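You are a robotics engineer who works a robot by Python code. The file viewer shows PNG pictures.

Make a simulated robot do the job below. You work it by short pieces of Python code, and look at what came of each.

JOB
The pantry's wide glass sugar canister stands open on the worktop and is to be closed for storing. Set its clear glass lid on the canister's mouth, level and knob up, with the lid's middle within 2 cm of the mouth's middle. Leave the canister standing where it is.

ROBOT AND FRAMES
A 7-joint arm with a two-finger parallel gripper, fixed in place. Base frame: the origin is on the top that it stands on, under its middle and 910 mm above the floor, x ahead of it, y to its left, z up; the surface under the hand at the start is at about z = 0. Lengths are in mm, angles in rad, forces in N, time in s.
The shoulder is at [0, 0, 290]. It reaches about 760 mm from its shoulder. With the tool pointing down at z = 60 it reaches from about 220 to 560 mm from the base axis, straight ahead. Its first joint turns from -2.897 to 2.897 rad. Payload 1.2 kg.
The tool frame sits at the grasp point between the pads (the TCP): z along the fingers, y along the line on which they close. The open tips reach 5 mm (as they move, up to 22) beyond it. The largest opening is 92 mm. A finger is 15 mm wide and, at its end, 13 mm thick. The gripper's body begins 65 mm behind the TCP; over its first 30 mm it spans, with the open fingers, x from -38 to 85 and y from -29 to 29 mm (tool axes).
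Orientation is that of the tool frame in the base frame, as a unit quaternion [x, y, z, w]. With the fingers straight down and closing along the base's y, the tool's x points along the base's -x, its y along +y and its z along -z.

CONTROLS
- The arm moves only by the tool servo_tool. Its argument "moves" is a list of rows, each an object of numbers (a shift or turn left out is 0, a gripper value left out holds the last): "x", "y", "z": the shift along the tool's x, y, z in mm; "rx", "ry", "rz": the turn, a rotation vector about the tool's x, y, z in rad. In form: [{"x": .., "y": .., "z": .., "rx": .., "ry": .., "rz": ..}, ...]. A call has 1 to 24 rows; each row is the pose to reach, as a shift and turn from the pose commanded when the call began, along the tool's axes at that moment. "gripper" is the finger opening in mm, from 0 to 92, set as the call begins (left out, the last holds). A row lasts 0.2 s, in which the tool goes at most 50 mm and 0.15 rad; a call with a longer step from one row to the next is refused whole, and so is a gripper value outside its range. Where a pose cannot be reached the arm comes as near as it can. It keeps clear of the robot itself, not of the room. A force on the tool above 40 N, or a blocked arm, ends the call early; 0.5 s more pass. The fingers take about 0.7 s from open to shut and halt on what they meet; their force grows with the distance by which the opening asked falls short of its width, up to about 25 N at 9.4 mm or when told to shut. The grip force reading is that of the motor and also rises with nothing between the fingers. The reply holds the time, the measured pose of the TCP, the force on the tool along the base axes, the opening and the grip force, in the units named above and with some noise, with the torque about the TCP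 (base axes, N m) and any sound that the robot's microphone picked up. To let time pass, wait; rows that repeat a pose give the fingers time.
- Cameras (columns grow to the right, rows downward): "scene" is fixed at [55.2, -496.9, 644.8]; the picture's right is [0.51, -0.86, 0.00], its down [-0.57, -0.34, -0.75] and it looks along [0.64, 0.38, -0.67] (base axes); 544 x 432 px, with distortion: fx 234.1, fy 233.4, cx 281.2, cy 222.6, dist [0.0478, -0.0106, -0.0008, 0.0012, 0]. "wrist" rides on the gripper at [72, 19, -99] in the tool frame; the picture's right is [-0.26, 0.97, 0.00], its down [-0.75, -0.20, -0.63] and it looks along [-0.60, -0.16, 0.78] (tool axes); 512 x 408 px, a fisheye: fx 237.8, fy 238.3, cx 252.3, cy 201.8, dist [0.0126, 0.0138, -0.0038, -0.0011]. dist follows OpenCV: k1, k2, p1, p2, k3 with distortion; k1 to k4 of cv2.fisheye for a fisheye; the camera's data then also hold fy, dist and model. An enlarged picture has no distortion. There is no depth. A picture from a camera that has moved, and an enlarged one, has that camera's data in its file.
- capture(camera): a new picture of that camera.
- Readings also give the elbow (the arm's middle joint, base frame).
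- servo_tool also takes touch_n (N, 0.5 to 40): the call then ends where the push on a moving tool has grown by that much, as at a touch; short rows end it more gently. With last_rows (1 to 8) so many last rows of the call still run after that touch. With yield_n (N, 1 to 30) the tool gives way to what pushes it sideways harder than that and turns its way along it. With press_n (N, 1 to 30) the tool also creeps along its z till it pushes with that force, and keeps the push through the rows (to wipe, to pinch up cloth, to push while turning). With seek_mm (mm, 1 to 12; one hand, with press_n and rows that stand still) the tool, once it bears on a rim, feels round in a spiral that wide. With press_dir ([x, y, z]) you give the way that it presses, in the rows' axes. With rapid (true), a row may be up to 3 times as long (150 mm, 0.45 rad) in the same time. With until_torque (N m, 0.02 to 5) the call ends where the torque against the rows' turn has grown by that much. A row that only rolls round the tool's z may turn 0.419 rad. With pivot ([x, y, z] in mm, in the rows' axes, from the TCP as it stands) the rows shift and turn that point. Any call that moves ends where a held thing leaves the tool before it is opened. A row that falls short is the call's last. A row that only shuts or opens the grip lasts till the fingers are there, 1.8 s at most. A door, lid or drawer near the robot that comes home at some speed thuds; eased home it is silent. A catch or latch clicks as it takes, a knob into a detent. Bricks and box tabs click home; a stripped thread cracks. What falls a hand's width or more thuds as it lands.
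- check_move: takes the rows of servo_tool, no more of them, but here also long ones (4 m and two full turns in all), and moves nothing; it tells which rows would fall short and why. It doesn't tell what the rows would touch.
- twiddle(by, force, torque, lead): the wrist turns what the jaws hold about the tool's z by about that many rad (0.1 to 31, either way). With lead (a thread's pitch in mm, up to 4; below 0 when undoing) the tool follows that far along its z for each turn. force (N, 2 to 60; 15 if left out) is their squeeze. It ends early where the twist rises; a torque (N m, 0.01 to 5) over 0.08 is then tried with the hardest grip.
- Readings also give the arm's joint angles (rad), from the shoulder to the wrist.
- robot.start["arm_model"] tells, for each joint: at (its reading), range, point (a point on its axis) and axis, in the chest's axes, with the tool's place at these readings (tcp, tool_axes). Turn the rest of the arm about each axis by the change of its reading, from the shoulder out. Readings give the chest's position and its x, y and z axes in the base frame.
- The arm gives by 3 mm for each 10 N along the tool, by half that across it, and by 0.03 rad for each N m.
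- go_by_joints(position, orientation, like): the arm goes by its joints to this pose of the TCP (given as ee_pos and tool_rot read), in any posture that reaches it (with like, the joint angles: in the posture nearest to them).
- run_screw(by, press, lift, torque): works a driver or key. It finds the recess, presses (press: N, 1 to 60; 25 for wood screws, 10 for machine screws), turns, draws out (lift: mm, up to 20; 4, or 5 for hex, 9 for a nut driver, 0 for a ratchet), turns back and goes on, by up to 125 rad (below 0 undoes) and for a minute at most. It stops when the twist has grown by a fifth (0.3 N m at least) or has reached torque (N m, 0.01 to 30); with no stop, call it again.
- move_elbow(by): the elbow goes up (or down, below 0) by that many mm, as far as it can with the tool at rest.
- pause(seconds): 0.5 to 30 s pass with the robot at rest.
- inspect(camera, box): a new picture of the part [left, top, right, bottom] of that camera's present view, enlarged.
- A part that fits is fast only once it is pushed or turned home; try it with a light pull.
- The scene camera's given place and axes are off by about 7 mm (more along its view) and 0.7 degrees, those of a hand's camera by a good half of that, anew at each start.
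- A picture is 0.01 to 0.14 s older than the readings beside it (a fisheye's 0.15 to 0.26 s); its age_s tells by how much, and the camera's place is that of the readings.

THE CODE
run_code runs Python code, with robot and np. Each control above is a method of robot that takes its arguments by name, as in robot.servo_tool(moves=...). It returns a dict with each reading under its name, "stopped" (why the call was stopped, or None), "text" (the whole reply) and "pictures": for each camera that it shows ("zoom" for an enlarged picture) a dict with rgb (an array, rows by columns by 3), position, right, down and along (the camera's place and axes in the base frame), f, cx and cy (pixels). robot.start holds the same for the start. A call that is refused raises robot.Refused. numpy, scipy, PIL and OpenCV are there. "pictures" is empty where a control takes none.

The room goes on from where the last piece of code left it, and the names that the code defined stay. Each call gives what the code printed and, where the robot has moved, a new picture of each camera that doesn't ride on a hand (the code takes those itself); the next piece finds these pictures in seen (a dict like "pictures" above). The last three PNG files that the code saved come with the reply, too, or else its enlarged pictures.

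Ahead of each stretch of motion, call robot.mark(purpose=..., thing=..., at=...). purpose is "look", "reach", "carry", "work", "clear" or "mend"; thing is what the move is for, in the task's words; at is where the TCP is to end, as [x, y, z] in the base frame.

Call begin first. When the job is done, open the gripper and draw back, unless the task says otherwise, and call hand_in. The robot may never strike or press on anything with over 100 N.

Request:
begin()

```text
The code runs in /workdir/runs/start0.
t: 0.0
ee_pos: [331.5, -26.1, 423.0]
tool_rot: [0.001, 1.0, 0.0, 0.0]
wrist_force: [0.2, -0.4, -0.2]
ft_torque: [0.01, -0.01, 0.0]
width: 92.1
grip_force: 0.1
joint angles: [0.126, 0.122, 0.045, 1.395, -0.051, 1.625, -0.031]
elbow: [64.5, -7.0, 576.3]
chest position: [0.6, -0.5, 290.7]
chest axes: [[1.0, 0.0004, 0.0], [-0.0004, 1.0, 0.0], [0.0, 0.0, 1.0]]
at 0 s; pictures: scene
```

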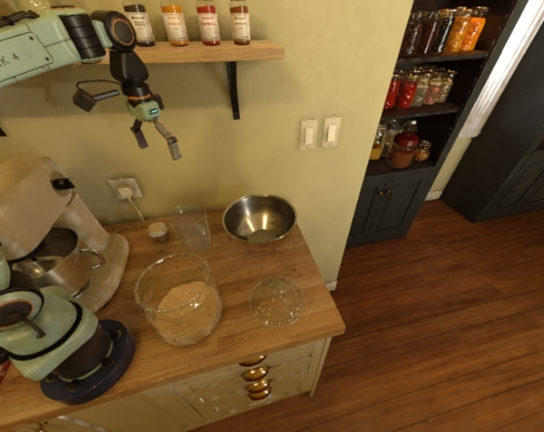

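```python
from PIL import Image
import cv2
print(robot.start.keys())
print({k:v for k,v in robot.start.items() if k not in('pictures','text')})
p=robot.start['pictures']['scene']
print({k:v for k,v in p.items() if k!='rgb'})
z1=robot.inspect(camera='scene',box=[120,235,240,355])['pictures']['zoom']
z2=robot.inspect(camera='scene',box=[235,262,320,340])['pictures']['zoom']
w0=robot.capture(camera='wrist')['pictures']['wrist']
for n,z in (('z1',z1),('z2',z2),('w0',w0)):
    print(n,z['rgb'].shape,{k:v for k,v in z.items() if k!='rgb'})
    im=Image.fromarray(z['rgb'])
    im=im.resize((im.width*2,im.height*2),Image.LANCZOS)
    im.save(n+'.png')
```

```text
dict_keys(['stopped', 'text', 't', 'ee_pos', 'tool_rot', 'wrist_force', 'ft_torque', 'width', 'grip_force', 'joint angles', 'elbow', 'chest position', 'chest axes', 'pictures', 'arm_model'])
{'stopped': None, 't': 0.0, 'ee_pos': [331.5, -26.1, 423.0], 'tool_rot': [0.001, 1.0, 0.0, 0.0], 'wrist_force': [0.2, -0.4, -0.2], 'ft_torque': [0.01, -0.01, 0.0], 'width': 92.1, 'grip_force': 0.1, 'joint angles': [0.126, 0.122, 0.045, 1.395, -0.051, 1.625, -0.031], 'elbow': [64.5, -7.0, 576.3], 'chest position': [0.6, -0.5, 290.7], 'chest axes': [[1.0, 0.0004, 0.0], [-0.0004, 1.0, 0.0], [0.0, 0.0, 1.0]], 'arm_model': {'at': [0.12654, 0.12165, 0.04451, 1.39382, -0.05061, 1.62577, -0.03176], 'range': [[-2.86234, 2.86234], [-1.46608, 2.05949], [-2.56563, 2.56563], [0.03491, 2.56563], [-1.46608, 1.46608], [-2.00713, 2.00713], [-3.00197, 3.00197]], 'point': [[0.0, 0.0, -100.0], [0.0, 0.0, 0.0], [10.5, -1.3, 86.4], [64.6, -6.9, 284.3], [277.9, -24.7, 326.2], [331.8, -26.4, 329.2], [331.8, -26.2, 259.2]], 'axis': [[0.0, 0.0, -1.0], [0.1261, 0.992, 0.0], [0.1204, -0.0153, 0.9926], [0.0821, 0.9966, 0.0054], [0.0556, 0.0008, -0.9985], [0.0317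, 0.9995, 0.0026], [0.0007, 0.0026, -1.0]], 'slides': [False, False, False, False, False, False, False], 'tcp': [331.9, -25.9, 133.2], 'tool_axes': [[-1.0, -0.0001, -0.0007], [-0.0001, 1.0, 0.0026], [0.0007, 0.0026, -1.0]]}}
{'position': array([  55.2, -496.9,  644.8]), 'right': array([ 0.5094, -0.8605,  0.    ]), 'down': array([-0.5739, -0.3398, -0.7451]), 'along': array([ 0.6412,  0.3796, -0.667 ]), 'f': 234.1, 'cx': 281.2, 'cy': 222.6, 'fy': 233.4, 'dist': array([ 0.0478, -0.0106, -0.0008,  0.0012,  0.    ]), 'model': 'radial', 'age_s': 0.112}
z1 (435, 544, 3) {'position': array([  55.2, -496.9,  644.8]), 'right': array([ 0.5094, -0.8605,  0.    ]), 'down': array([-0.5739, -0.3398, -0.7451]), 'along': array([ 0.6412,  0.3796, -0.667 ]), 'f': 858.1, 'cx': 636.9, 'cy': -45.3, 'age_s': 0.112}
z2 (435, 544, 3) {'position': array([  55.2, -496.9,  644.8]), 'right': array([ 0.5094, -0.8605,  0.    ]), 'down': array([-0.5739, -0.3398, -0.7451]), 'along': array([ 0.6412,  0.3796, -0.667 ]), 'f': 1320.5, 'cx': 292.9, 'cy': -222.4, 'age_s': 0.112}
w0 (408, 512, 3) {'position': array([260.5,  -6.3, 521.2]), 'right': array([0.2619, 0.9651, 0.0031]), 'down': array([ 0.7535, -0.2064,  0.6243]), 'along': array([ 0.6031, -0.1612, -0.7812]), 'f': 237.8, 'cx': 252.3, 'cy': 201.8, 'fy': 238.3, 'dist': array([ 0.0126,  0.0138, -0.0038, -0.0011]), 'model': 'fisheye', 'age_s': 0.205}
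at 0 s; pictures: z1.png, z2.png, w0.png
```

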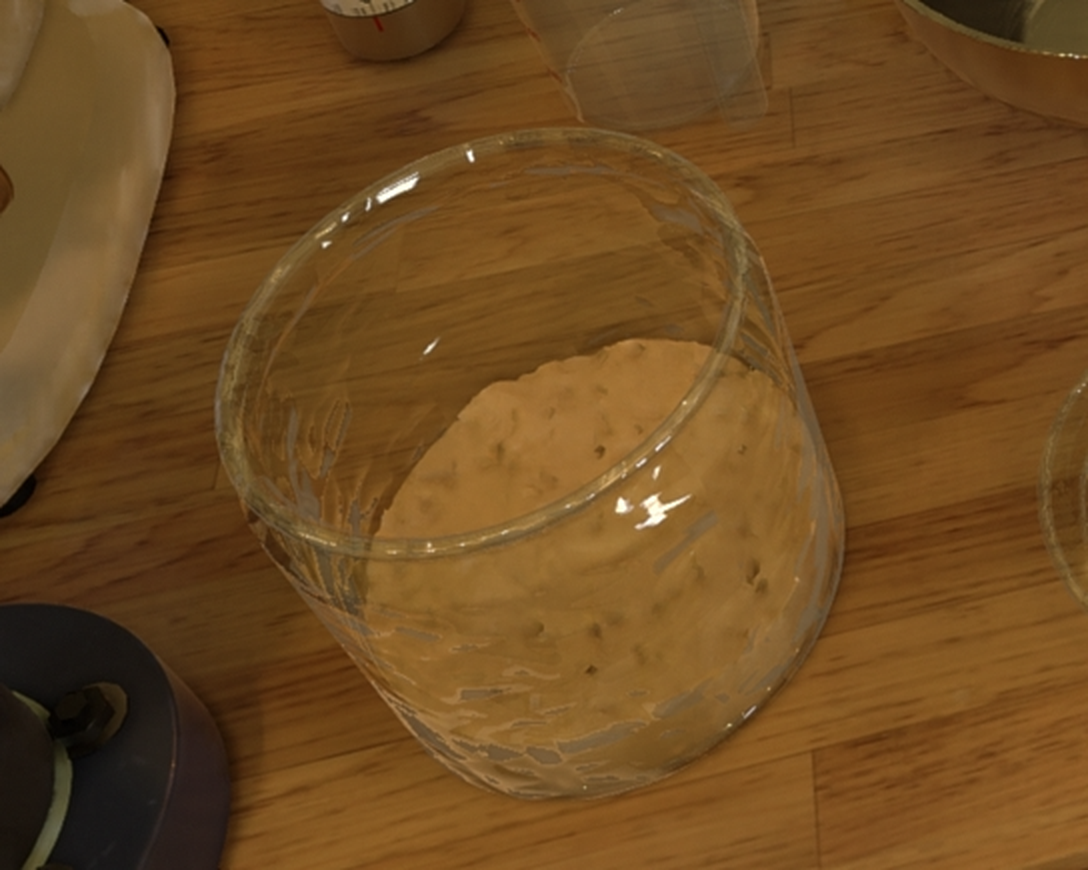

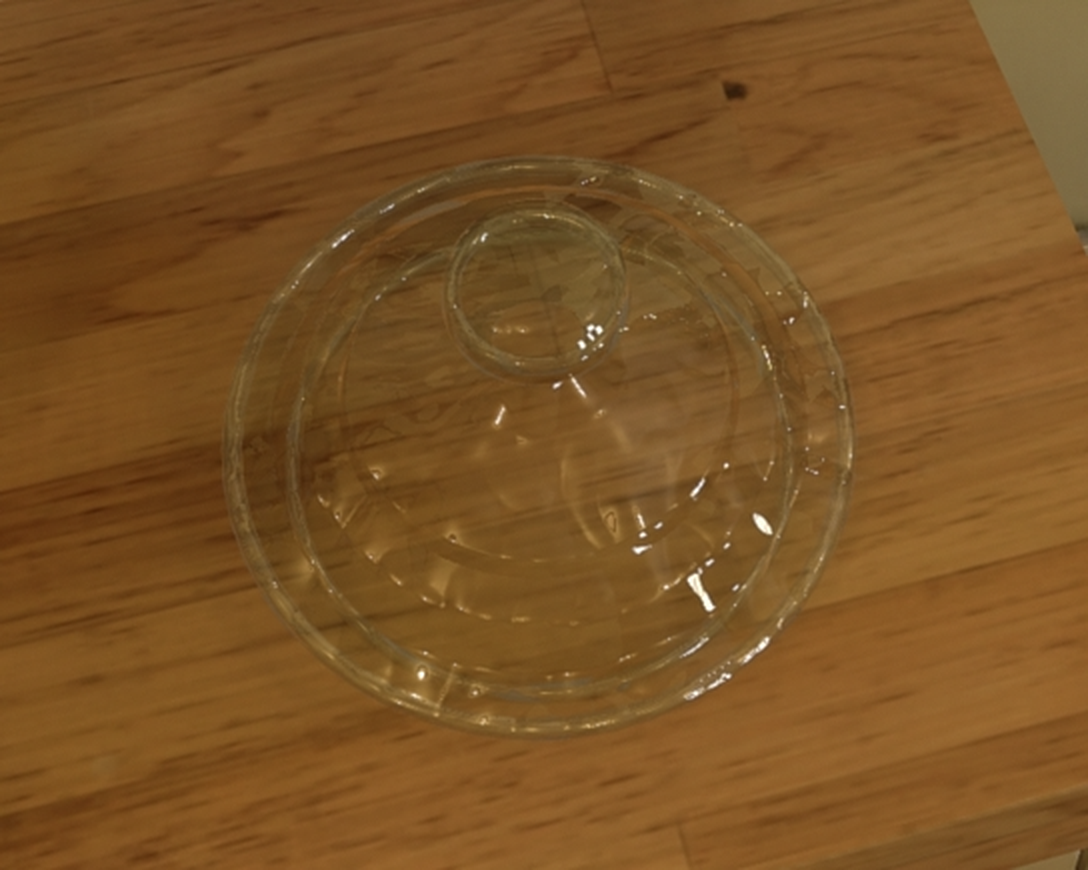

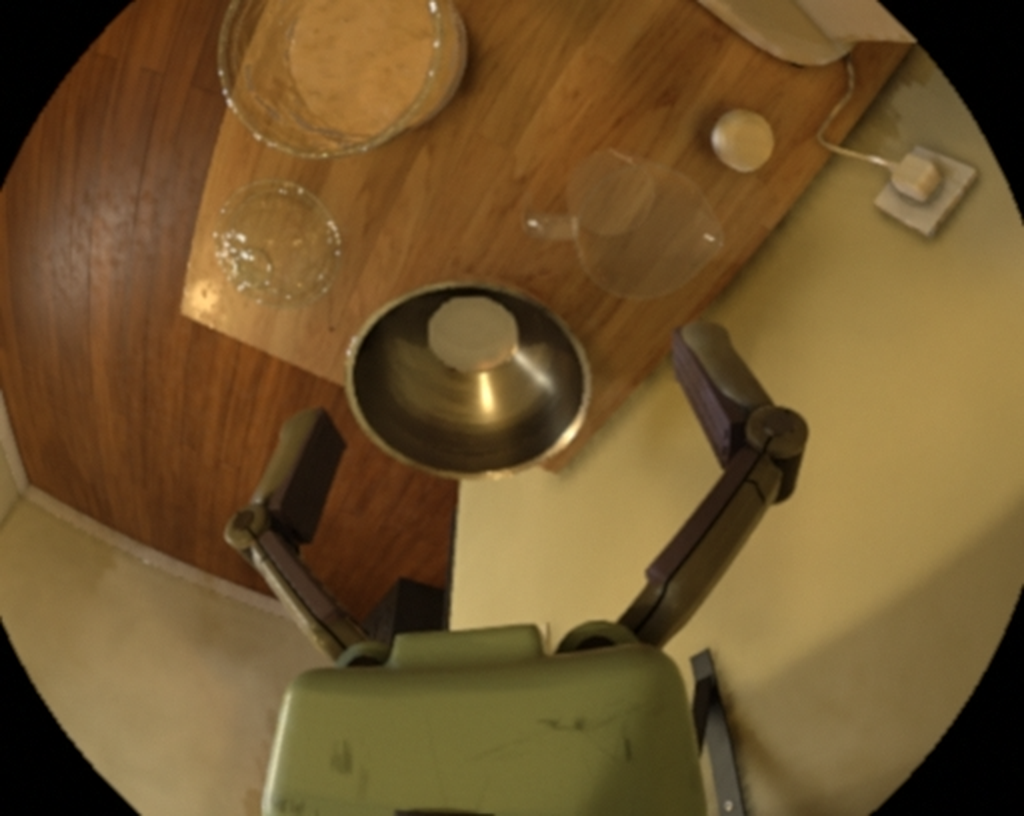

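```python
z3=robot.inspect(camera='wrist',box=[95,80,185,165])['pictures']['zoom']
z4=robot.inspect(camera='wrist',box=[100,0,245,100])['pictures']['zoom']
def save(n,z,s=2):
    im=Image.fromarray(z['rgb'] if isinstance(z,dict) else z)
    im=im.resize((im.width*s,im.height*s),Image.LANCZOS)
    im.save(n+'.png')
for n,z in (('z3',z3),('z4',z4)):
    print(n,z['rgb'].shape,{k:v for k,v in z.items() if k!='rgb'})
    save(n,z)
```

```text
z3 (512, 512, 3) {'position': array([260.5,  -6.3, 521.2]), 'right': array([0.2619, 0.9651, 0.0031]), 'down': array([ 0.7535, -0.2064,  0.6243]), 'along': array([ 0.6031, -0.1612, -0.7812]), 'f': 908.7, 'cx': 777.8, 'cy': 629.0, 'age_s': 0.205}
z4 (512, 512, 3) {'position': array([260.5,  -6.3, 521.2]), 'right': array([0.2619, 0.9651, 0.0031]), 'down': array([ 0.7535, -0.2064,  0.6243]), 'along': array([ 0.6031, -0.1612, -0.7812]), 'f': 517.6, 'cx': 528.7, 'cy': 723.0, 'age_s': 0.205}
at 0 s; pictures: z3.png, z4.png
```

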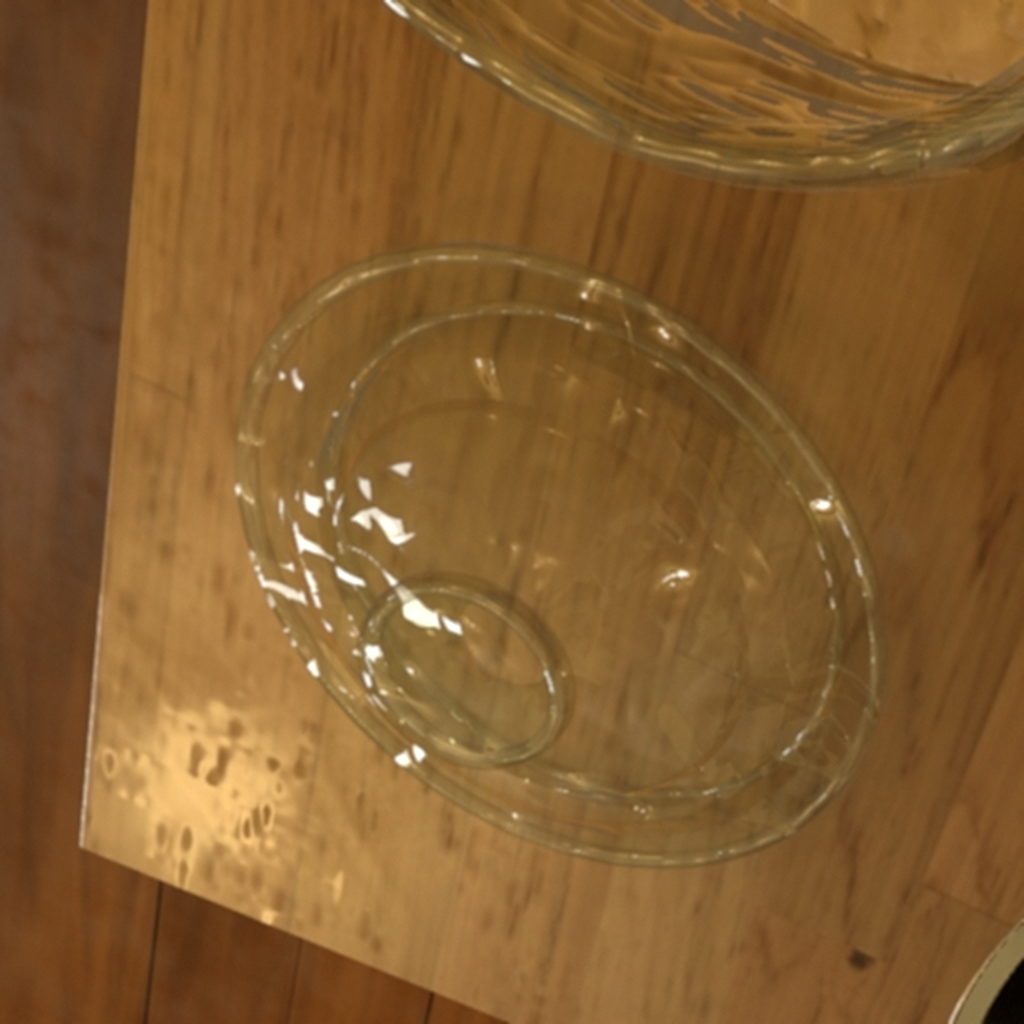

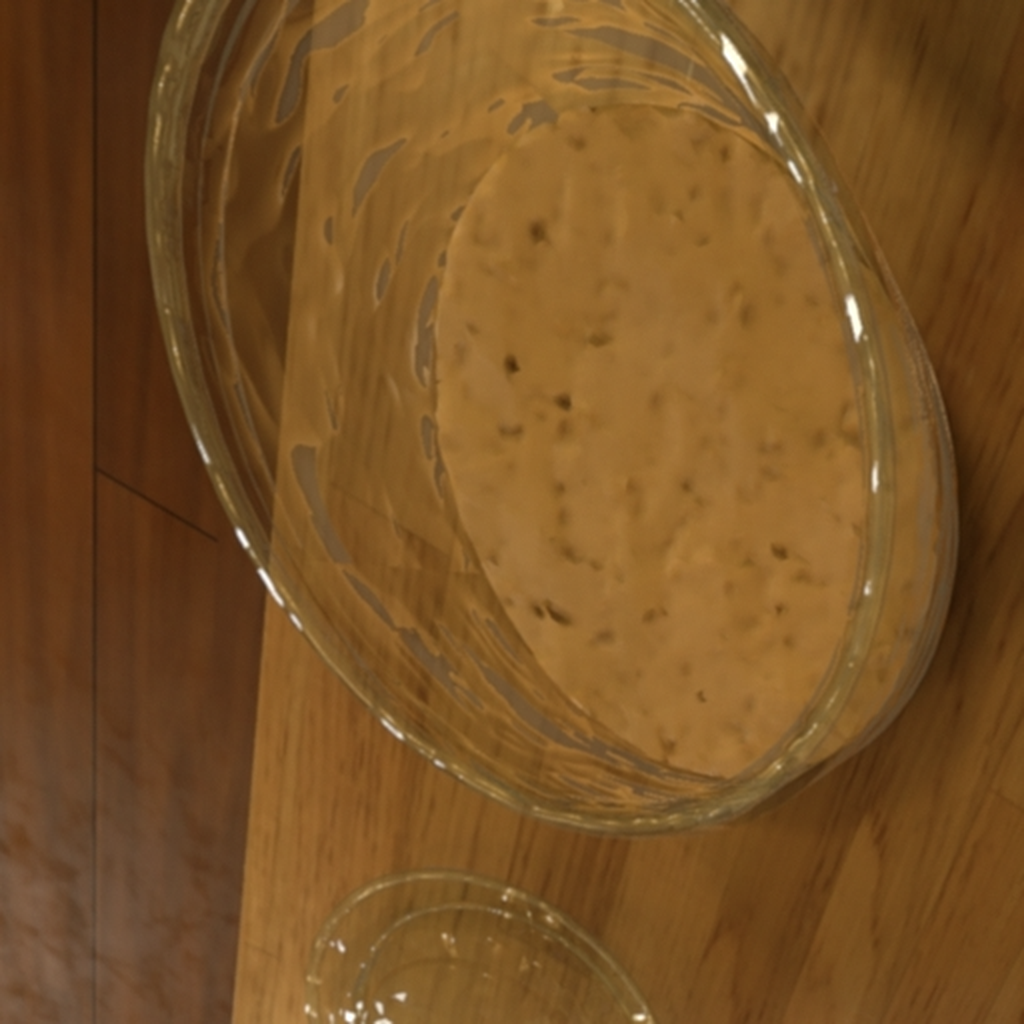

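```python
from scipy.optimize import least_squares
from scipy.spatial.transform import Rotation as Rot
def ray(z,u,v,s=2):
    u=(u+.5)/s-.5; v=(v+.5)/s-.5
    d=z['along']+z['right']*(u-z['cx'])/z['f']+z['down']*(v-z['cy'])/z['f']
    return d/np.linalg.norm(d)
def onz(z,u,v,h,s=2):
    d=ray(z,u,v,s); return z['position']+d*(h-z['position'][2])/d[2]
def proj(z,P,s=2):
    d=np.atleast_2d(P)-z['position']; a=d@z['along']
    return (np.c_[d@z['right']/a*z['f']+z['cx'],d@z['down']/a*z['f']+z['cy']]+.5)*s-.5
def circ(z,pts,h):
    P=np.array([onz(z,u,v,h)[:2] for u,v in pts])
    r=least_squares(lambda q:np.linalg.norm(P-q[:2],axis=1)-q[2],[*P.mean(0),50])
    return np.round(r.x,1),round(float(np.std(r.fun)),2)
def tri(obs):
    A=np.zeros((3,3));b=np.zeros(3)
    for z,u,v in obs:
        d=ray(z,u,v);M=np.eye(3)-np.outer(d,d);A+=M;b+=M@z['position']
    P=np.linalg.solve(A,b)
    return P.round(1),[round(float(np.linalg.norm(np.cross(P-z['position'],ray(z,u,v)))),1) for z,u,v in obs]
L2=[(222,450),(240,350),(290,275),(350,218),(440,170),(540,155),(640,168),(730,215),(800,280),(843,360),(856,440),(845,520),(805,610),(740,680),(650,725),(550,739),(450,727),(360,690),(290,630),(240,540)]
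L3=[(235,450),(250,370),(300,300),(380,255),(470,243),(570,265),(670,315),(770,400),(840,490),(880,600),(884,680),(860,770),(790,838),(680,867),(580,855),(480,818),(400,765),(310,670),(260,580)]
K2=[(443,295),(460,240),(535,202),(600,228),(629,290),(610,345),(540,380),(470,355)]
K3=[(358,640),(380,592),(440,573),(510,592),(560,645),(574,695),(550,748),(490,768),(420,745),(372,695)]
M1=[(215,420),(235,330),(300,245),(390,178),(480,138),(570,127),(660,145),(725,195),(752,260),(738,340),(700,410),(640,470),(560,520),(470,553),(390,562),(310,548),(245,505)]
M4=[(178,0),(150,120),(146,220),(162,340),(200,465),(262,585),(340,690),(430,770),(530,820),(630,838),(720,825),(800,775),(860,690),(888,580),(895,470),(885,350),(855,240),(800,120),(720,0)]
print('knot',tri([(z2,735,90),(z3,861,959)]), onz(z2,735,90,0),onz(z3,861,959,0))
for h in (0,10,20,30): print('lid',h,circ(z2,L2,h),circ(z3,L3,h))
for h in (40,50,60,70,80,90): print('knob',h,circ(z2,K2,h),circ(z3,K3,h))
for h in (140,160,170,180,190,200,220): print('mouth',h,circ(z1,M1,h),circ(z4,M4,h))
```

```text
knot (array([ 481.3, -293.4,   11.3]), [2.5, 2.5]) [ 491.85992403 -289.98990097    0.        ] [ 483.49293261 -298.50022309    0.        ]
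lid 0 (array([ 369.3, -296.7,   84.9]), 0.68) (array([ 355.1, -319.3,   86.5]), 0.48)
lid 10 (array([ 364.5, -299.8,   83.6]), 0.67) (array([ 353.3, -313.3,   84.8]), 0.47)
lid 20 (array([ 359.6, -302.9,   82.3]), 0.66) (array([ 351.4, -307.3,   83.2]), 0.46)
lid 30 (array([ 354.7, -306. ,   81. ]), 0.65) (array([ 349.6, -301.3,   81.5]), 0.45)
knob 40 (array([ 382. , -288.1,   25.4]), 0.84) (array([ 360. , -335.4,   27.5]), 1.08)
knob 50 (array([ 376.6, -291.5,   25. ]), 0.83) (array([ 357.9, -328.5,   26.9]), 1.06)
knob 60 (array([ 371.1, -295. ,   24.6]), 0.81) (array([ 355.9, -321.7,   26.4]), 1.03)
knob 70 (array([ 365.7, -298.4,   24.2]), 0.8) (array([ 353.8, -314.9,   25.8]), 1.01)
knob 80 (array([ 360.3, -301.9,   23.8]), 0.78) (array([ 351.7, -308. ,   25.2]), 0.99)
knob 90 (array([ 354.9, -305.4,   23.3]), 0.77) (array([ 349.7, -301.2,   24.7]), 0.97)
mouth 140 (array([217.4, -84.8,  88. ]), 0.54) (array([ 189.5, -126.8,   93. ]), 0.62)
mouth 160 (array([ 211. , -101.1,   84.5]), 0.52) (array([ 193.2, -120.5,   88.1]), 0.59)
mouth 170 (array([ 207.8, -109.3,   82.8]), 0.51) (array([ 195. , -117.3,   85.7]), 0.57)
mouth 180 (array([ 204.6, -117.4,   81. ]), 0.5) (array([ 196.9, -114.2,   83.3]), 0.55)
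mouth 190 (array([ 201.3, -125.6,   79.3]), 0.49) (array([ 198.8, -111. ,   80.8]), 0.54)
mouth 200 (array([ 198.1, -133.8,   77.6]), 0.48) (array([ 200.6, -107.8,   78.4]), 0.52)
mouth 220 (array([ 191.7, -150.1,   74.1]), 0.46) (array([ 204.4, -101.5,   73.5]), 0.49)
at 0 s; pictures: none, as the robot has not moved
```

```python
s5=robot.inspect(camera='scene',box=[205,235,350,365])['pictures']['zoom']
s6=robot.inspect(camera='scene',box=[95,195,250,320])['pictures']['zoom']
w5=robot.inspect(camera='wrist',box=[85,60,230,200])['pictures']['zoom']
w6=robot.inspect(camera='wrist',box=[210,0,400,160])['pictures']['zoom']
def ortho(z,x0,x1,y0,y1,h=0,res=0.6):
    xs=np.arange(x0,x1,res); ys=np.arange(y1,y0,-res)
    X,Y=np.meshgrid(xs,ys)
    uv=proj(z,np.c_[X.ravel(),Y.ravel(),np.full(X.size,h)],1).astype(np.float32)
    return cv2.remap(z['rgb'],uv[:,0].reshape(X.shape),uv[:,1].reshape(X.shape),cv2.INTER_CUBIC)
def enh(a):
    g=cv2.cvtColor(a,cv2.COLOR_RGB2GRAY).astype(np.float32)+5
    g=g/cv2.GaussianBlur(g,(0,0),15)
    return np.clip(128+(g-1)*600,0,255).astype(np.uint8)
A=ortho(s5,200,580,-480,-80);B=ortho(w5,200,580,-480,-80)
Image.fromarray(np.hstack([enh(A),enh(B)])).save('o1.png')
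A2=ortho(s6,150,530,-160,240);B2=ortho(w6,150,530,-160,240)
Image.fromarray(np.hstack([enh(A2),enh(B2)])).save('o2.png')
zk=robot.inspect(camera='scene',box=[255,272,297,312])['pictures']['zoom']
a=zk['rgb'].astype(float); a=np.clip((a-a.mean((0,1)))*3+128,0,255).astype(np.uint8); save('zk',a)
```

```text
at 0 s; pictures: o1.png, o2.png, zk.png
```

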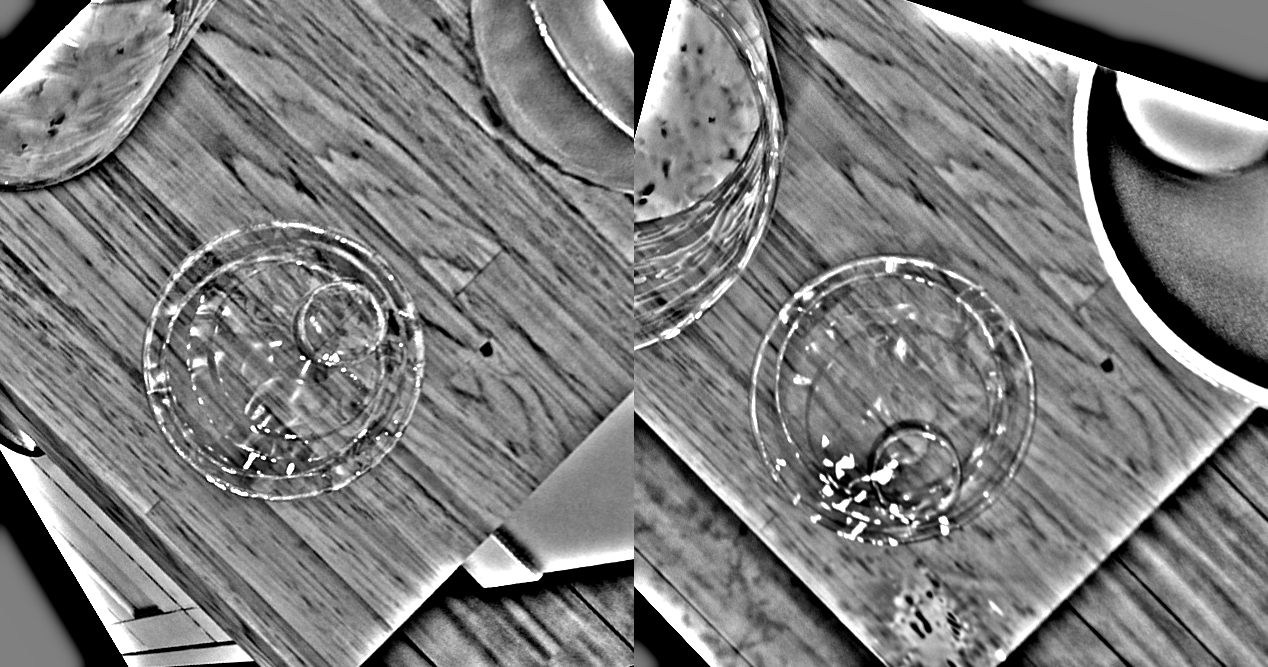

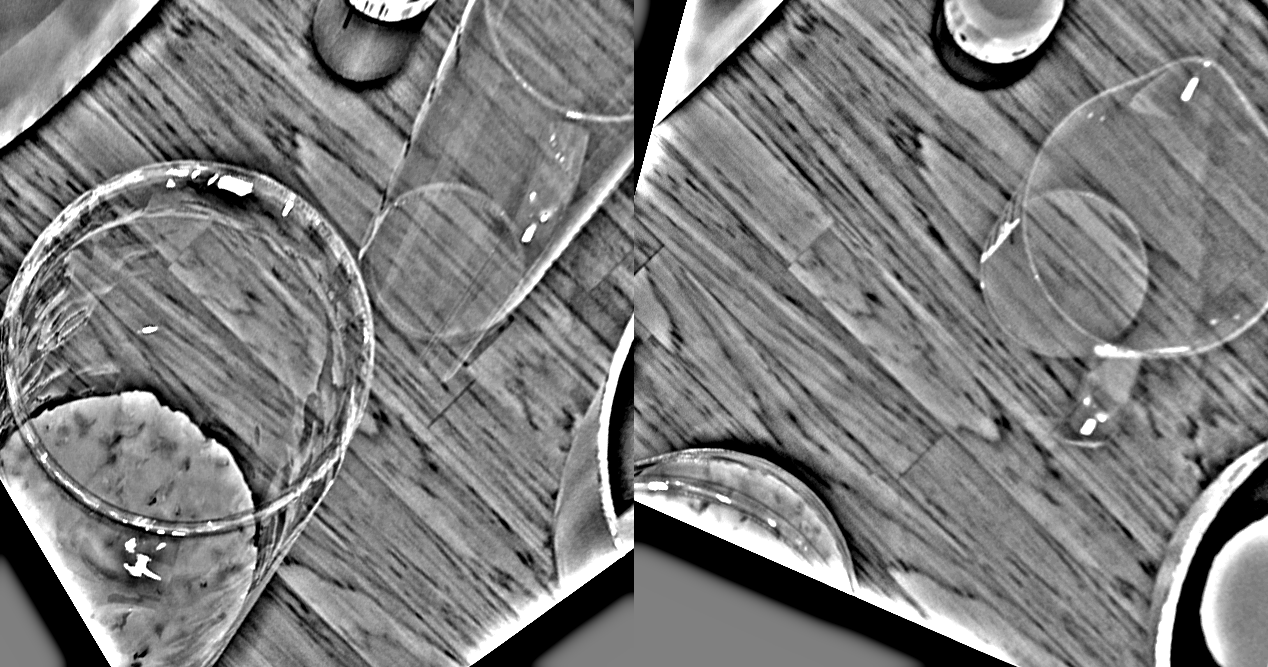

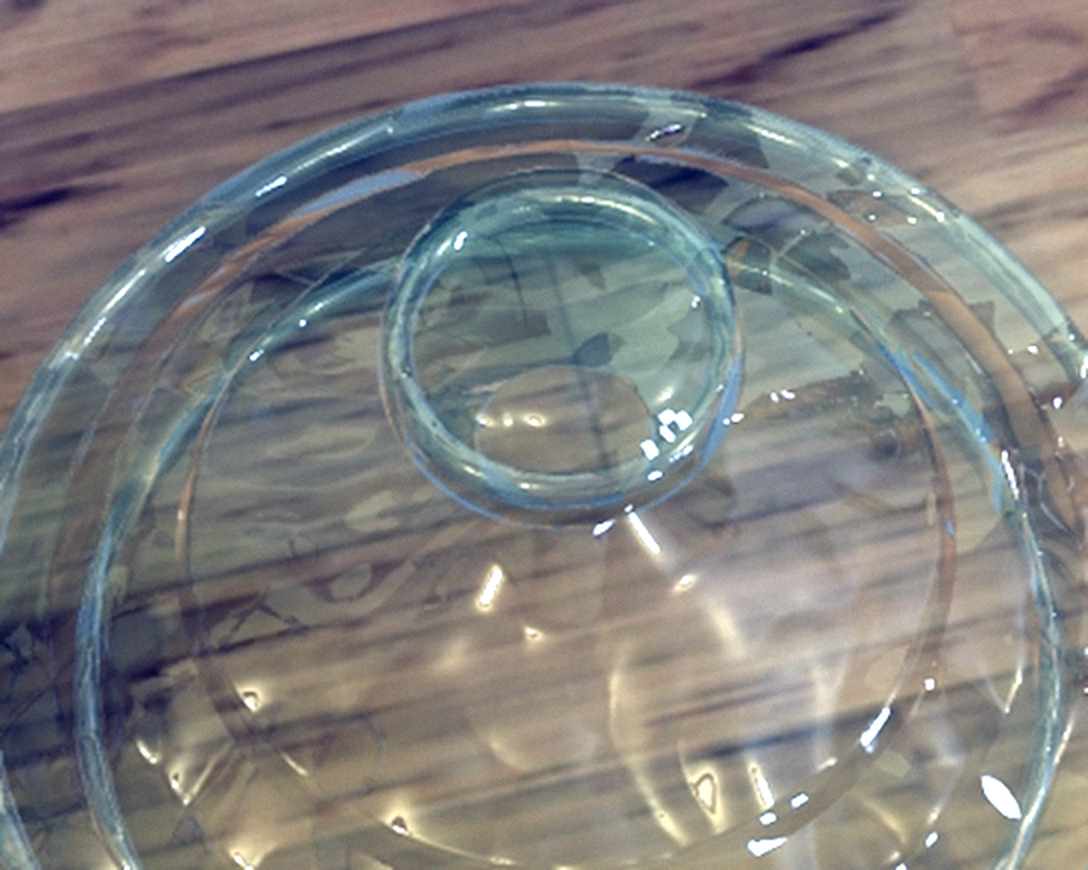

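```python
def match(A,B,pts,guess,w=24,sr=10):
    a=enh(A);b=enh(B);out=[]
    for (u,v) in pts:
        t=a[v-w:v+w+1,u-w:u+w+1]; ub,vb=u+guess[0],v+guess[1]
        if min(vb-w-sr,ub-w-sr,v-w,u-w)<0: continue
        s=b[vb-w-sr:vb+w+sr+1,ub-w-sr:ub+w+sr+1]
        r=cv2.matchTemplate(s,t,cv2.TM_CCOEFF_NORMED);_,m,_,l=cv2.minMaxLoc(r)
        out.append((u,v,ub+l[0]-sr,vb+l[1]-sr,round(m,2)))
    return out
m1=match(A,B,[(486,349),(330,160),(235,165),(230,50),(490,410),(440,270),(380,110),(420,520),(300,100)],(-14,13))
m2=match(A2,B2,[(298,130),(200,100),(240,50),(320,590),(410,460),(230,290),(430,540)],(-13,6))
print(m1);print(m2)
def o2w(u,v,x0,y1,res=.6): return np.array([x0+u*res,y1-v*res,0])
pairs=[]
for m,(x0,y1),zs,zw in ((m1,(200,-80),s5,w5),(m2,(150,240),s6,w6)):
    for u,v,ub,vb,sc in m:
        if sc>.65: pairs.append((zs,proj(zs,o2w(u,v,x0,y1))[0],zw,proj(zw,o2w(ub,vb,x0,y1))[0]))
def adj(z,q):
    R0=np.c_[z['right'],z['down'],z['along']]; R=R0@Rot.from_rotvec(q[3:6]).as_matrix()
    o=dict(z);o['position']=z['position']+R0@q[:3];o['right'],o['down'],o['along']=R.T;return o
def cres(z,pts,c,h,r,t=0):
    # distance of each ray from a circle (tube radius t), signed outward
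    out=[]
    for u,v in pts:
        P=onz(z,u,v,h); n=P[:2]-c; rr=np.linalg.norm(n); n=np.r_[n/rr,0]
        d=ray(z,u,v); k=abs(d[2])/np.hypot(d[2],d@n)
        out.append((rr-(r-t))*k-t)
    return np.array(out)
def f(q):
    qs,qw=q[:6],q[6:12]; lx,ly,lh,lr,kh,kr,kt,mx,my,mh,mr=q[12:]
    r=[qs[:3]/[4,4,7],qs[3:]/.008,qw[:3]/3,qw[3:]/.005]
    for zs,a,zw,b in pairs: r.append((onz(adj(zs,qs),*a,0)-onz(adj(zw,qw),*b,0))[:2]/.7)
    r+= [cres(adj(z2,qs),L2,[lx,ly],lh,lr,3)/.7,cres(adj(z3,qw),L3,[lx,ly],lh,lr,3)/.7]
    r+= [cres(adj(z2,qs),K2,[lx,ly],kh,kr,kt)/.7,cres(adj(z3,qw),K3,[lx,ly],kh,kr,kt)/.7]
    r+= [cres(adj(z1,qs),M1,[mx,my],mh,mr,3)/.7,cres(adj(z4,qw),M4,[mx,my],mh,mr,3)/.7]
    return np.concatenate(r)
sol=least_squares(f,np.r_[np.zeros(12),355,-308,16,83,78,24,8,200,-115,172,83],x_scale='jac')
sd=np.sqrt(np.diag(np.linalg.inv(sol.jac.T@sol.jac)))
np.set_printoptions(suppress=True,precision=3)
print(sol.x,sd,np.std(sol.fun))
```

```text
[(486, 349, 473, 365, 0.94), (330, 160, 316, 171, 0.96), (235, 165, 219, 174, 0.97), (230, 50, 215, 57, 0.96), (490, 410, 477, 427, 0.94), (440, 270, 427, 284, 0.96), (380, 110, 368, 121, 0.95), (420, 520, 404, 538, 0.75), (300, 100, 286, 109, 0.91)]
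[(298, 130, 287, 130, 0.96), (200, 100, 188, 98, 0.91), (240, 50, 229, 48, 0.96), (320, 590, 301, 594, 0.55), (410, 460, 398, 467, 0.95), (230, 290, 217, 292, 0.94), (430, 540, 417, 548, 0.94)]
[  -0.332    1.028  -11.26    -0.002    0.001    0.005    1.24    -1.154
    3.81    -0.002    0.005   -0.     355.551 -304.35    14.874   83.196
   76.819   23.296   12.458  200.174 -112.353  175.004   82.917] [2.851 2.593 4.187 0.003 0.003 0.003 2.613 2.442 2.59  0.003 0.003 0.003
 2.955 3.007 0.475 0.422 0.67  0.322 2.428 2.759 2.592 1.088 0.442] 0.7203732944257485
at 0 s; pictures: none, as the robot has not moved
```

```python
Rdown=Rot.from_quat([0,1,0,0])
def Ryaw(a): return Rot.from_euler('z',a)*Rdown
cmdP=np.array([331.5,-26.1,423.0]);cmdR=Rot.from_quat(robot.start['tool_rot'])
def rows(poses):
    out=[]
    for P,R in poses:
        d=cmdR.inv().apply(np.array(P,float)-cmdP); r=(cmdR.inv()*R).as_rotvec()
        out.append(dict(zip(('x','y','z','rx','ry','rz'),map(float,np.r_[d,r]))))
    return out
for yaw in (0,-.3,-.55):
    R=Ryaw(yaw)
    print(yaw,robot.check_move(moves=rows([([355,-304,150],R),([355,-304,77],R),([355,-304,280],R),([280,-210,285],R),([200,-112,280],R),([200,-112,235],R)]))['text'])
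```

```text
0 every row is in reach
-0.3 every row is in reach
-0.55 every row is in reach
at 0 s; pictures: scene
```

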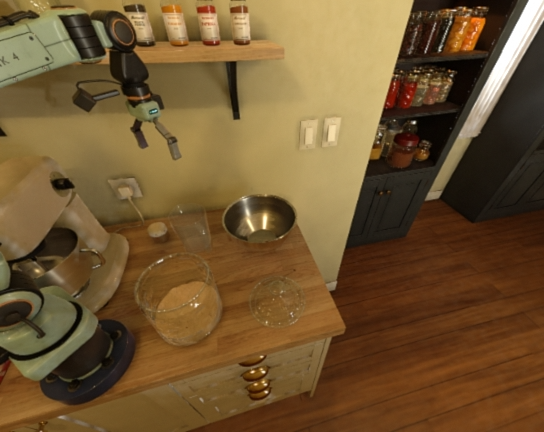

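```python
def bez(C,n,ease=True):
    from math import comb
    C=np.array(C,float);k=len(C)-1
    t=np.linspace(0,1,400); P=sum(comb(k,i)*((1-t)**(k-i)*t**i)[:,None]*C[i] for i in range(k+1))
    s=np.r_[0,np.cumsum(np.linalg.norm(np.diff(P,axis=0),axis=1))]
    u=np.arange(1,n+1)/n
    if ease: u=u*u*(3-2*u)
    return np.c_[[np.interp(u*s[-1],s,P[:,j]) for j in range(3)]].T
def go(pts,R=None,**kw):
    global cmdP,cmdR
    R=cmdR if R is None else R
    r=robot.servo_tool(moves=rows([(p,R) for p in pts]),**kw)
    if r['stopped']: cmdP=np.array(r['ee_pos'],float)
    else: cmdP=np.array(pts[-1],float)
    cmdR=R
    print(r['text']);return r
robot.mark(purpose='reach',thing='glass lid',at=[355,-304,77])
pts=bez([cmdP,[350,-250,390],[355,-304,290],[355,-304,135]],15)
print(np.linalg.norm(np.diff(np.vstack([cmdP,pts]),axis=0),axis=1))
r=go(pts,Rdown,gripper=76)
w1=robot.capture(camera='wrist')['pictures']['wrist']; save('w1',w1)
z7=robot.inspect(camera='wrist',box=[145,30,360,230])['pictures']['zoom']; save('z7',z7)
z8=robot.inspect(camera='scene',box=[215,205,335,335])['pictures']['zoom']; save('z8',z8)
```

```text
[ 5.753 16.188 25.017 32.239 37.851 41.85  44.23  44.999 44.19  41.815
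 37.835 32.233 25.016 16.188  5.753]
t: 3.5
ee_pos: [355.2, -304.1, 134.4]
tool_rot: [0.001, 1.0, 0.0, 0.0]
wrist_force: [0.0, -0.6, 1.4]
ft_torque: [-0.01, -0.01, -0.01]
width: 76.0
grip_force: 0.0
joint angles: [0.613, 0.833, -0.202, 1.374, -0.257, 0.932, -0.545]
elbow: [189.6, -137.6, 462.5]
joints allow a turn about the tool's z of: [4.538, -3.142]
chest position: [0.6, -0.5, 290.7]
chest axes: [[1.0, 0.0, 0.0], [0.0, 1.0, 0.0], [0.0, 0.0, 1.0]]
at 4 s; pictures: scene, w1.png, z7.png, z8.png
```

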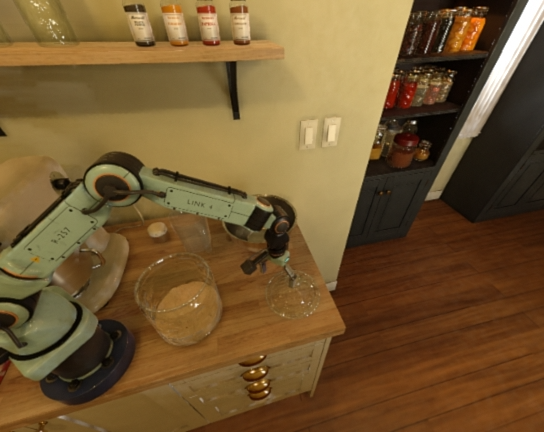

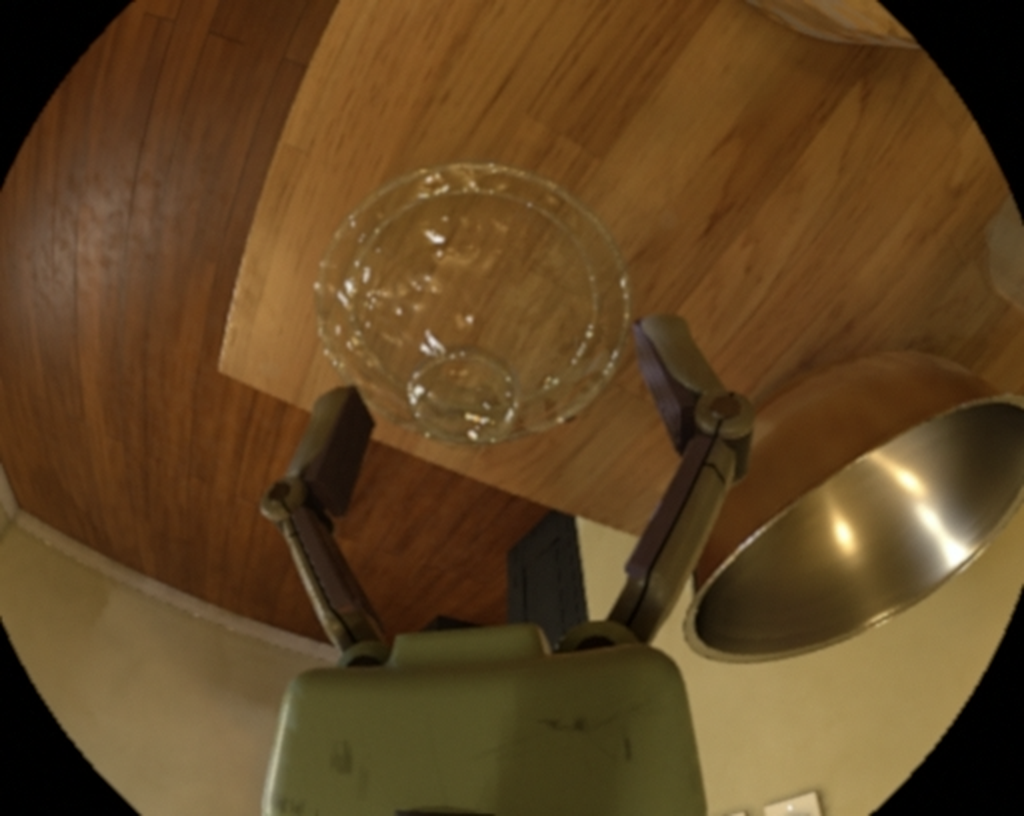

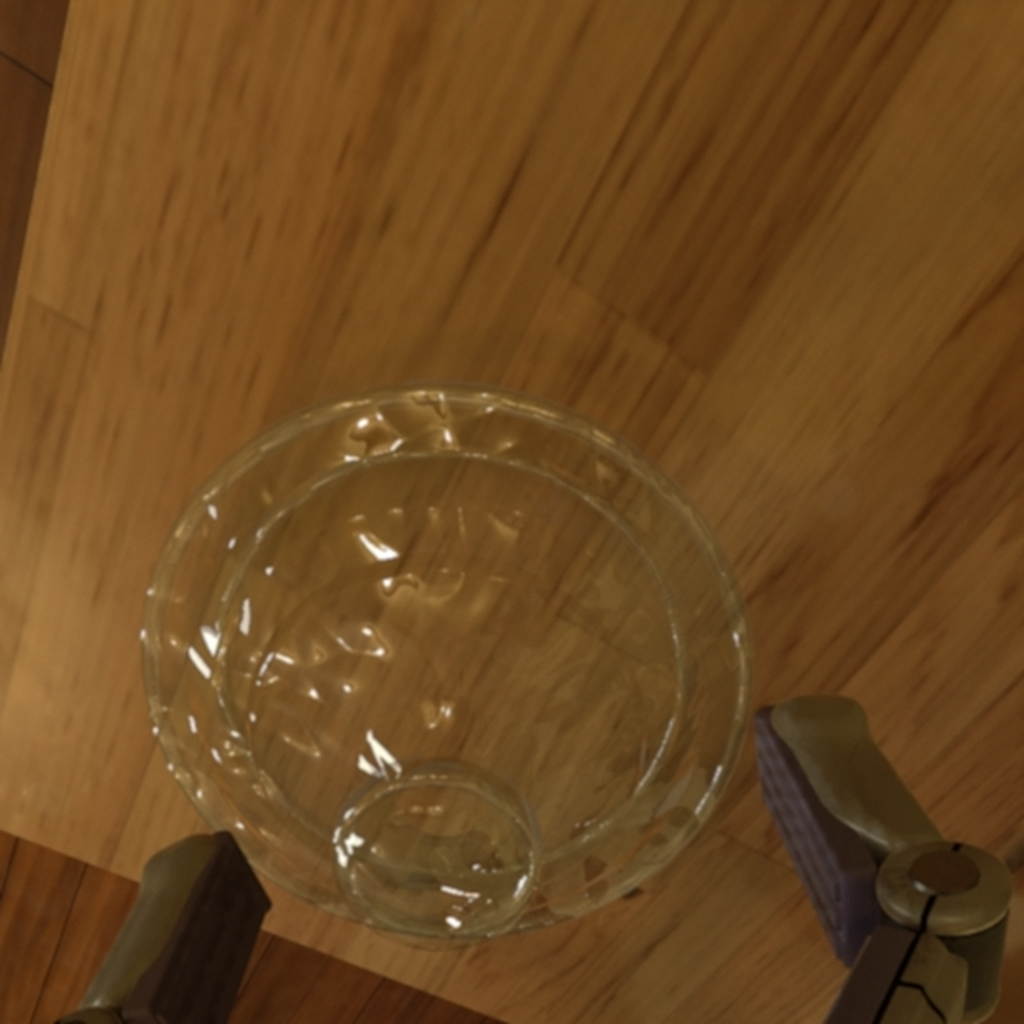

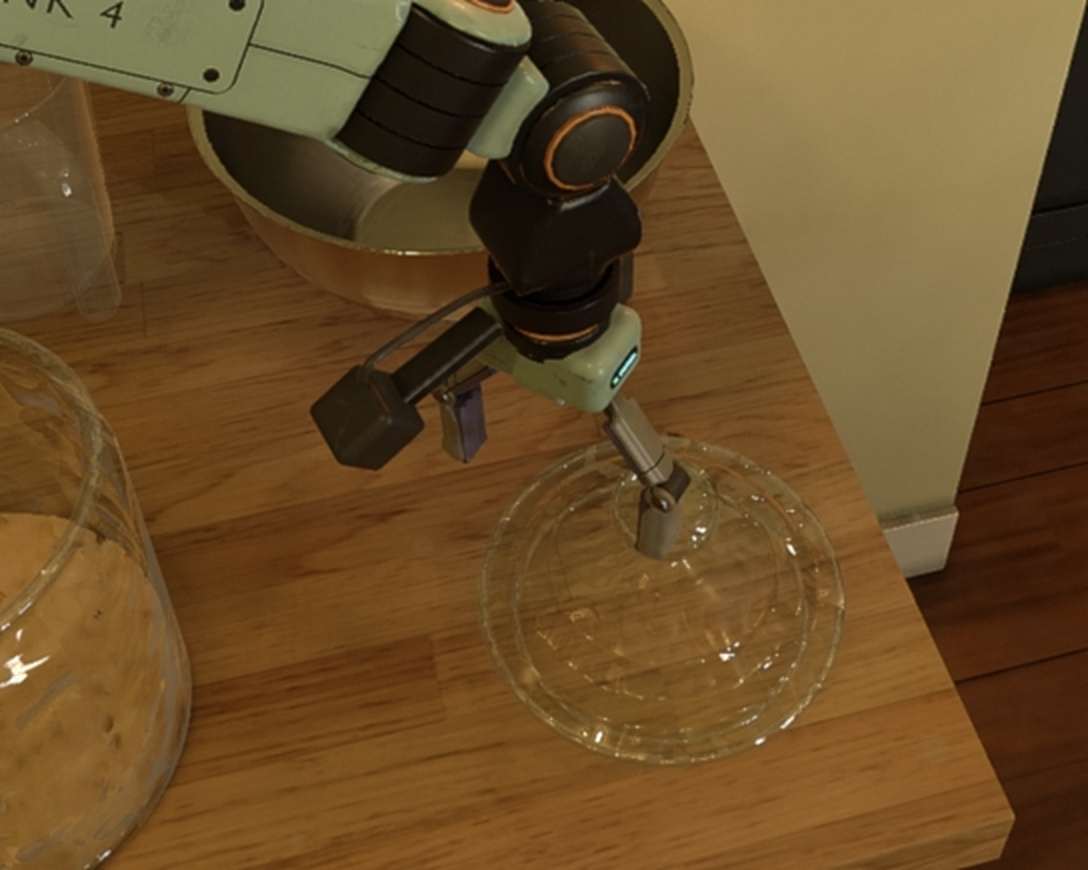

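```python
qs,qw=sol.x[:6],sol.x[6:12]
L7=[(140,650),(155,565),(200,490),(270,428),(350,392),(440,380),(540,397),(630,445),(700,515),(742,600),(753,680),(738,770),(690,845),(620,900),(540,930),(450,940),(280,893),(195,810),(152,730)]
K7=[(331,850),(345,800),(385,772),(440,759),(495,775),(530,810),(543,865),(528,912)]
L8=[(479,600),(495,530),(540,472),(590,445),(690,436),(760,462),(815,512),(845,595),(830,675),(780,732),(720,759),(660,765),(590,748),(530,710),(492,660)]
def fitc(z,pts,h,r,t,c0=(380,-340),free=False):
    if free: s=least_squares(lambda q:cres(z,pts,q[:2],h,q[2],t),[*c0,r])
    else: s=least_squares(lambda q:cres(z,pts,q[:2],h,r,t),c0)
    return s.x.round(1),round(float(np.std(s.fun)),2)
print(fitc(adj(z7,qw),L7,14.9,83,3,free=True),fitc(adj(z7,qw),K7,76.8,23.3,12,free=True),fitc(adj(z8,qs),L8,14.9,83,3,free=True))
print('raw',fitc(z7,L7,14.9,83,3,free=True),fitc(z7,K7,76.8,23.3,12,free=True))
def overlay(n,z,circles,pts=()):
    im=np.array(Image.fromarray(z['rgb']).resize((z['rgb'].shape[1]*2,z['rgb'].shape[0]*2),Image.LANCZOS))
    for (x,y,h,r) in circles:
        a=np.linspace(0,2*np.pi,60)
        for u,v in proj(z,np.c_[x+r*np.cos(a),y+r*np.sin(a),np.full(60,h)]): cv2.circle(im,(int(u),int(v)),1,(0,255,255),-1)
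    for P in pts:
        u,v=proj(z,np.array(P,float))[0]; cv2.circle(im,(int(u),int(v)),2,(255,0,0),-1)
    Image.fromarray(im).save(n+'.png')
z9=robot.inspect(camera='scene',box=[120,235,240,355])['pictures']['zoom']
overlay('z9',adj(z9,qs),[(200.2,-112.4,175,83)])
z10=robot.inspect(camera='scene',box=[252,255,327,322])['pictures']['zoom']
E=np.array(r['ee_pos'])
tips=[E+[sx*7.5,sy*38,dz] for sx in(-1,1) for sy in(-1,1) for dz in (0,-12)]
overlay('z10',adj(z10,qs),[],tips)
z11=robot.inspect(camera='wrist',box=[130,70,380,270])['pictures']['zoom']
overlay('z11',adj(z11,qw),[],tips)
```

```text
(array([ 398. , -329.5,   83.9]), 0.41) (array([ 398.2, -329.5,   23.9]), 0.27) (array([ 400.8, -331.9,   83.4]), 0.42)
raw (array([ 397.3, -332.3,   85.3]), 0.41) (array([ 398.5, -332.4,   24.4]), 0.28)
at 4 s; pictures: z9.png, z10.png, z11.png
```

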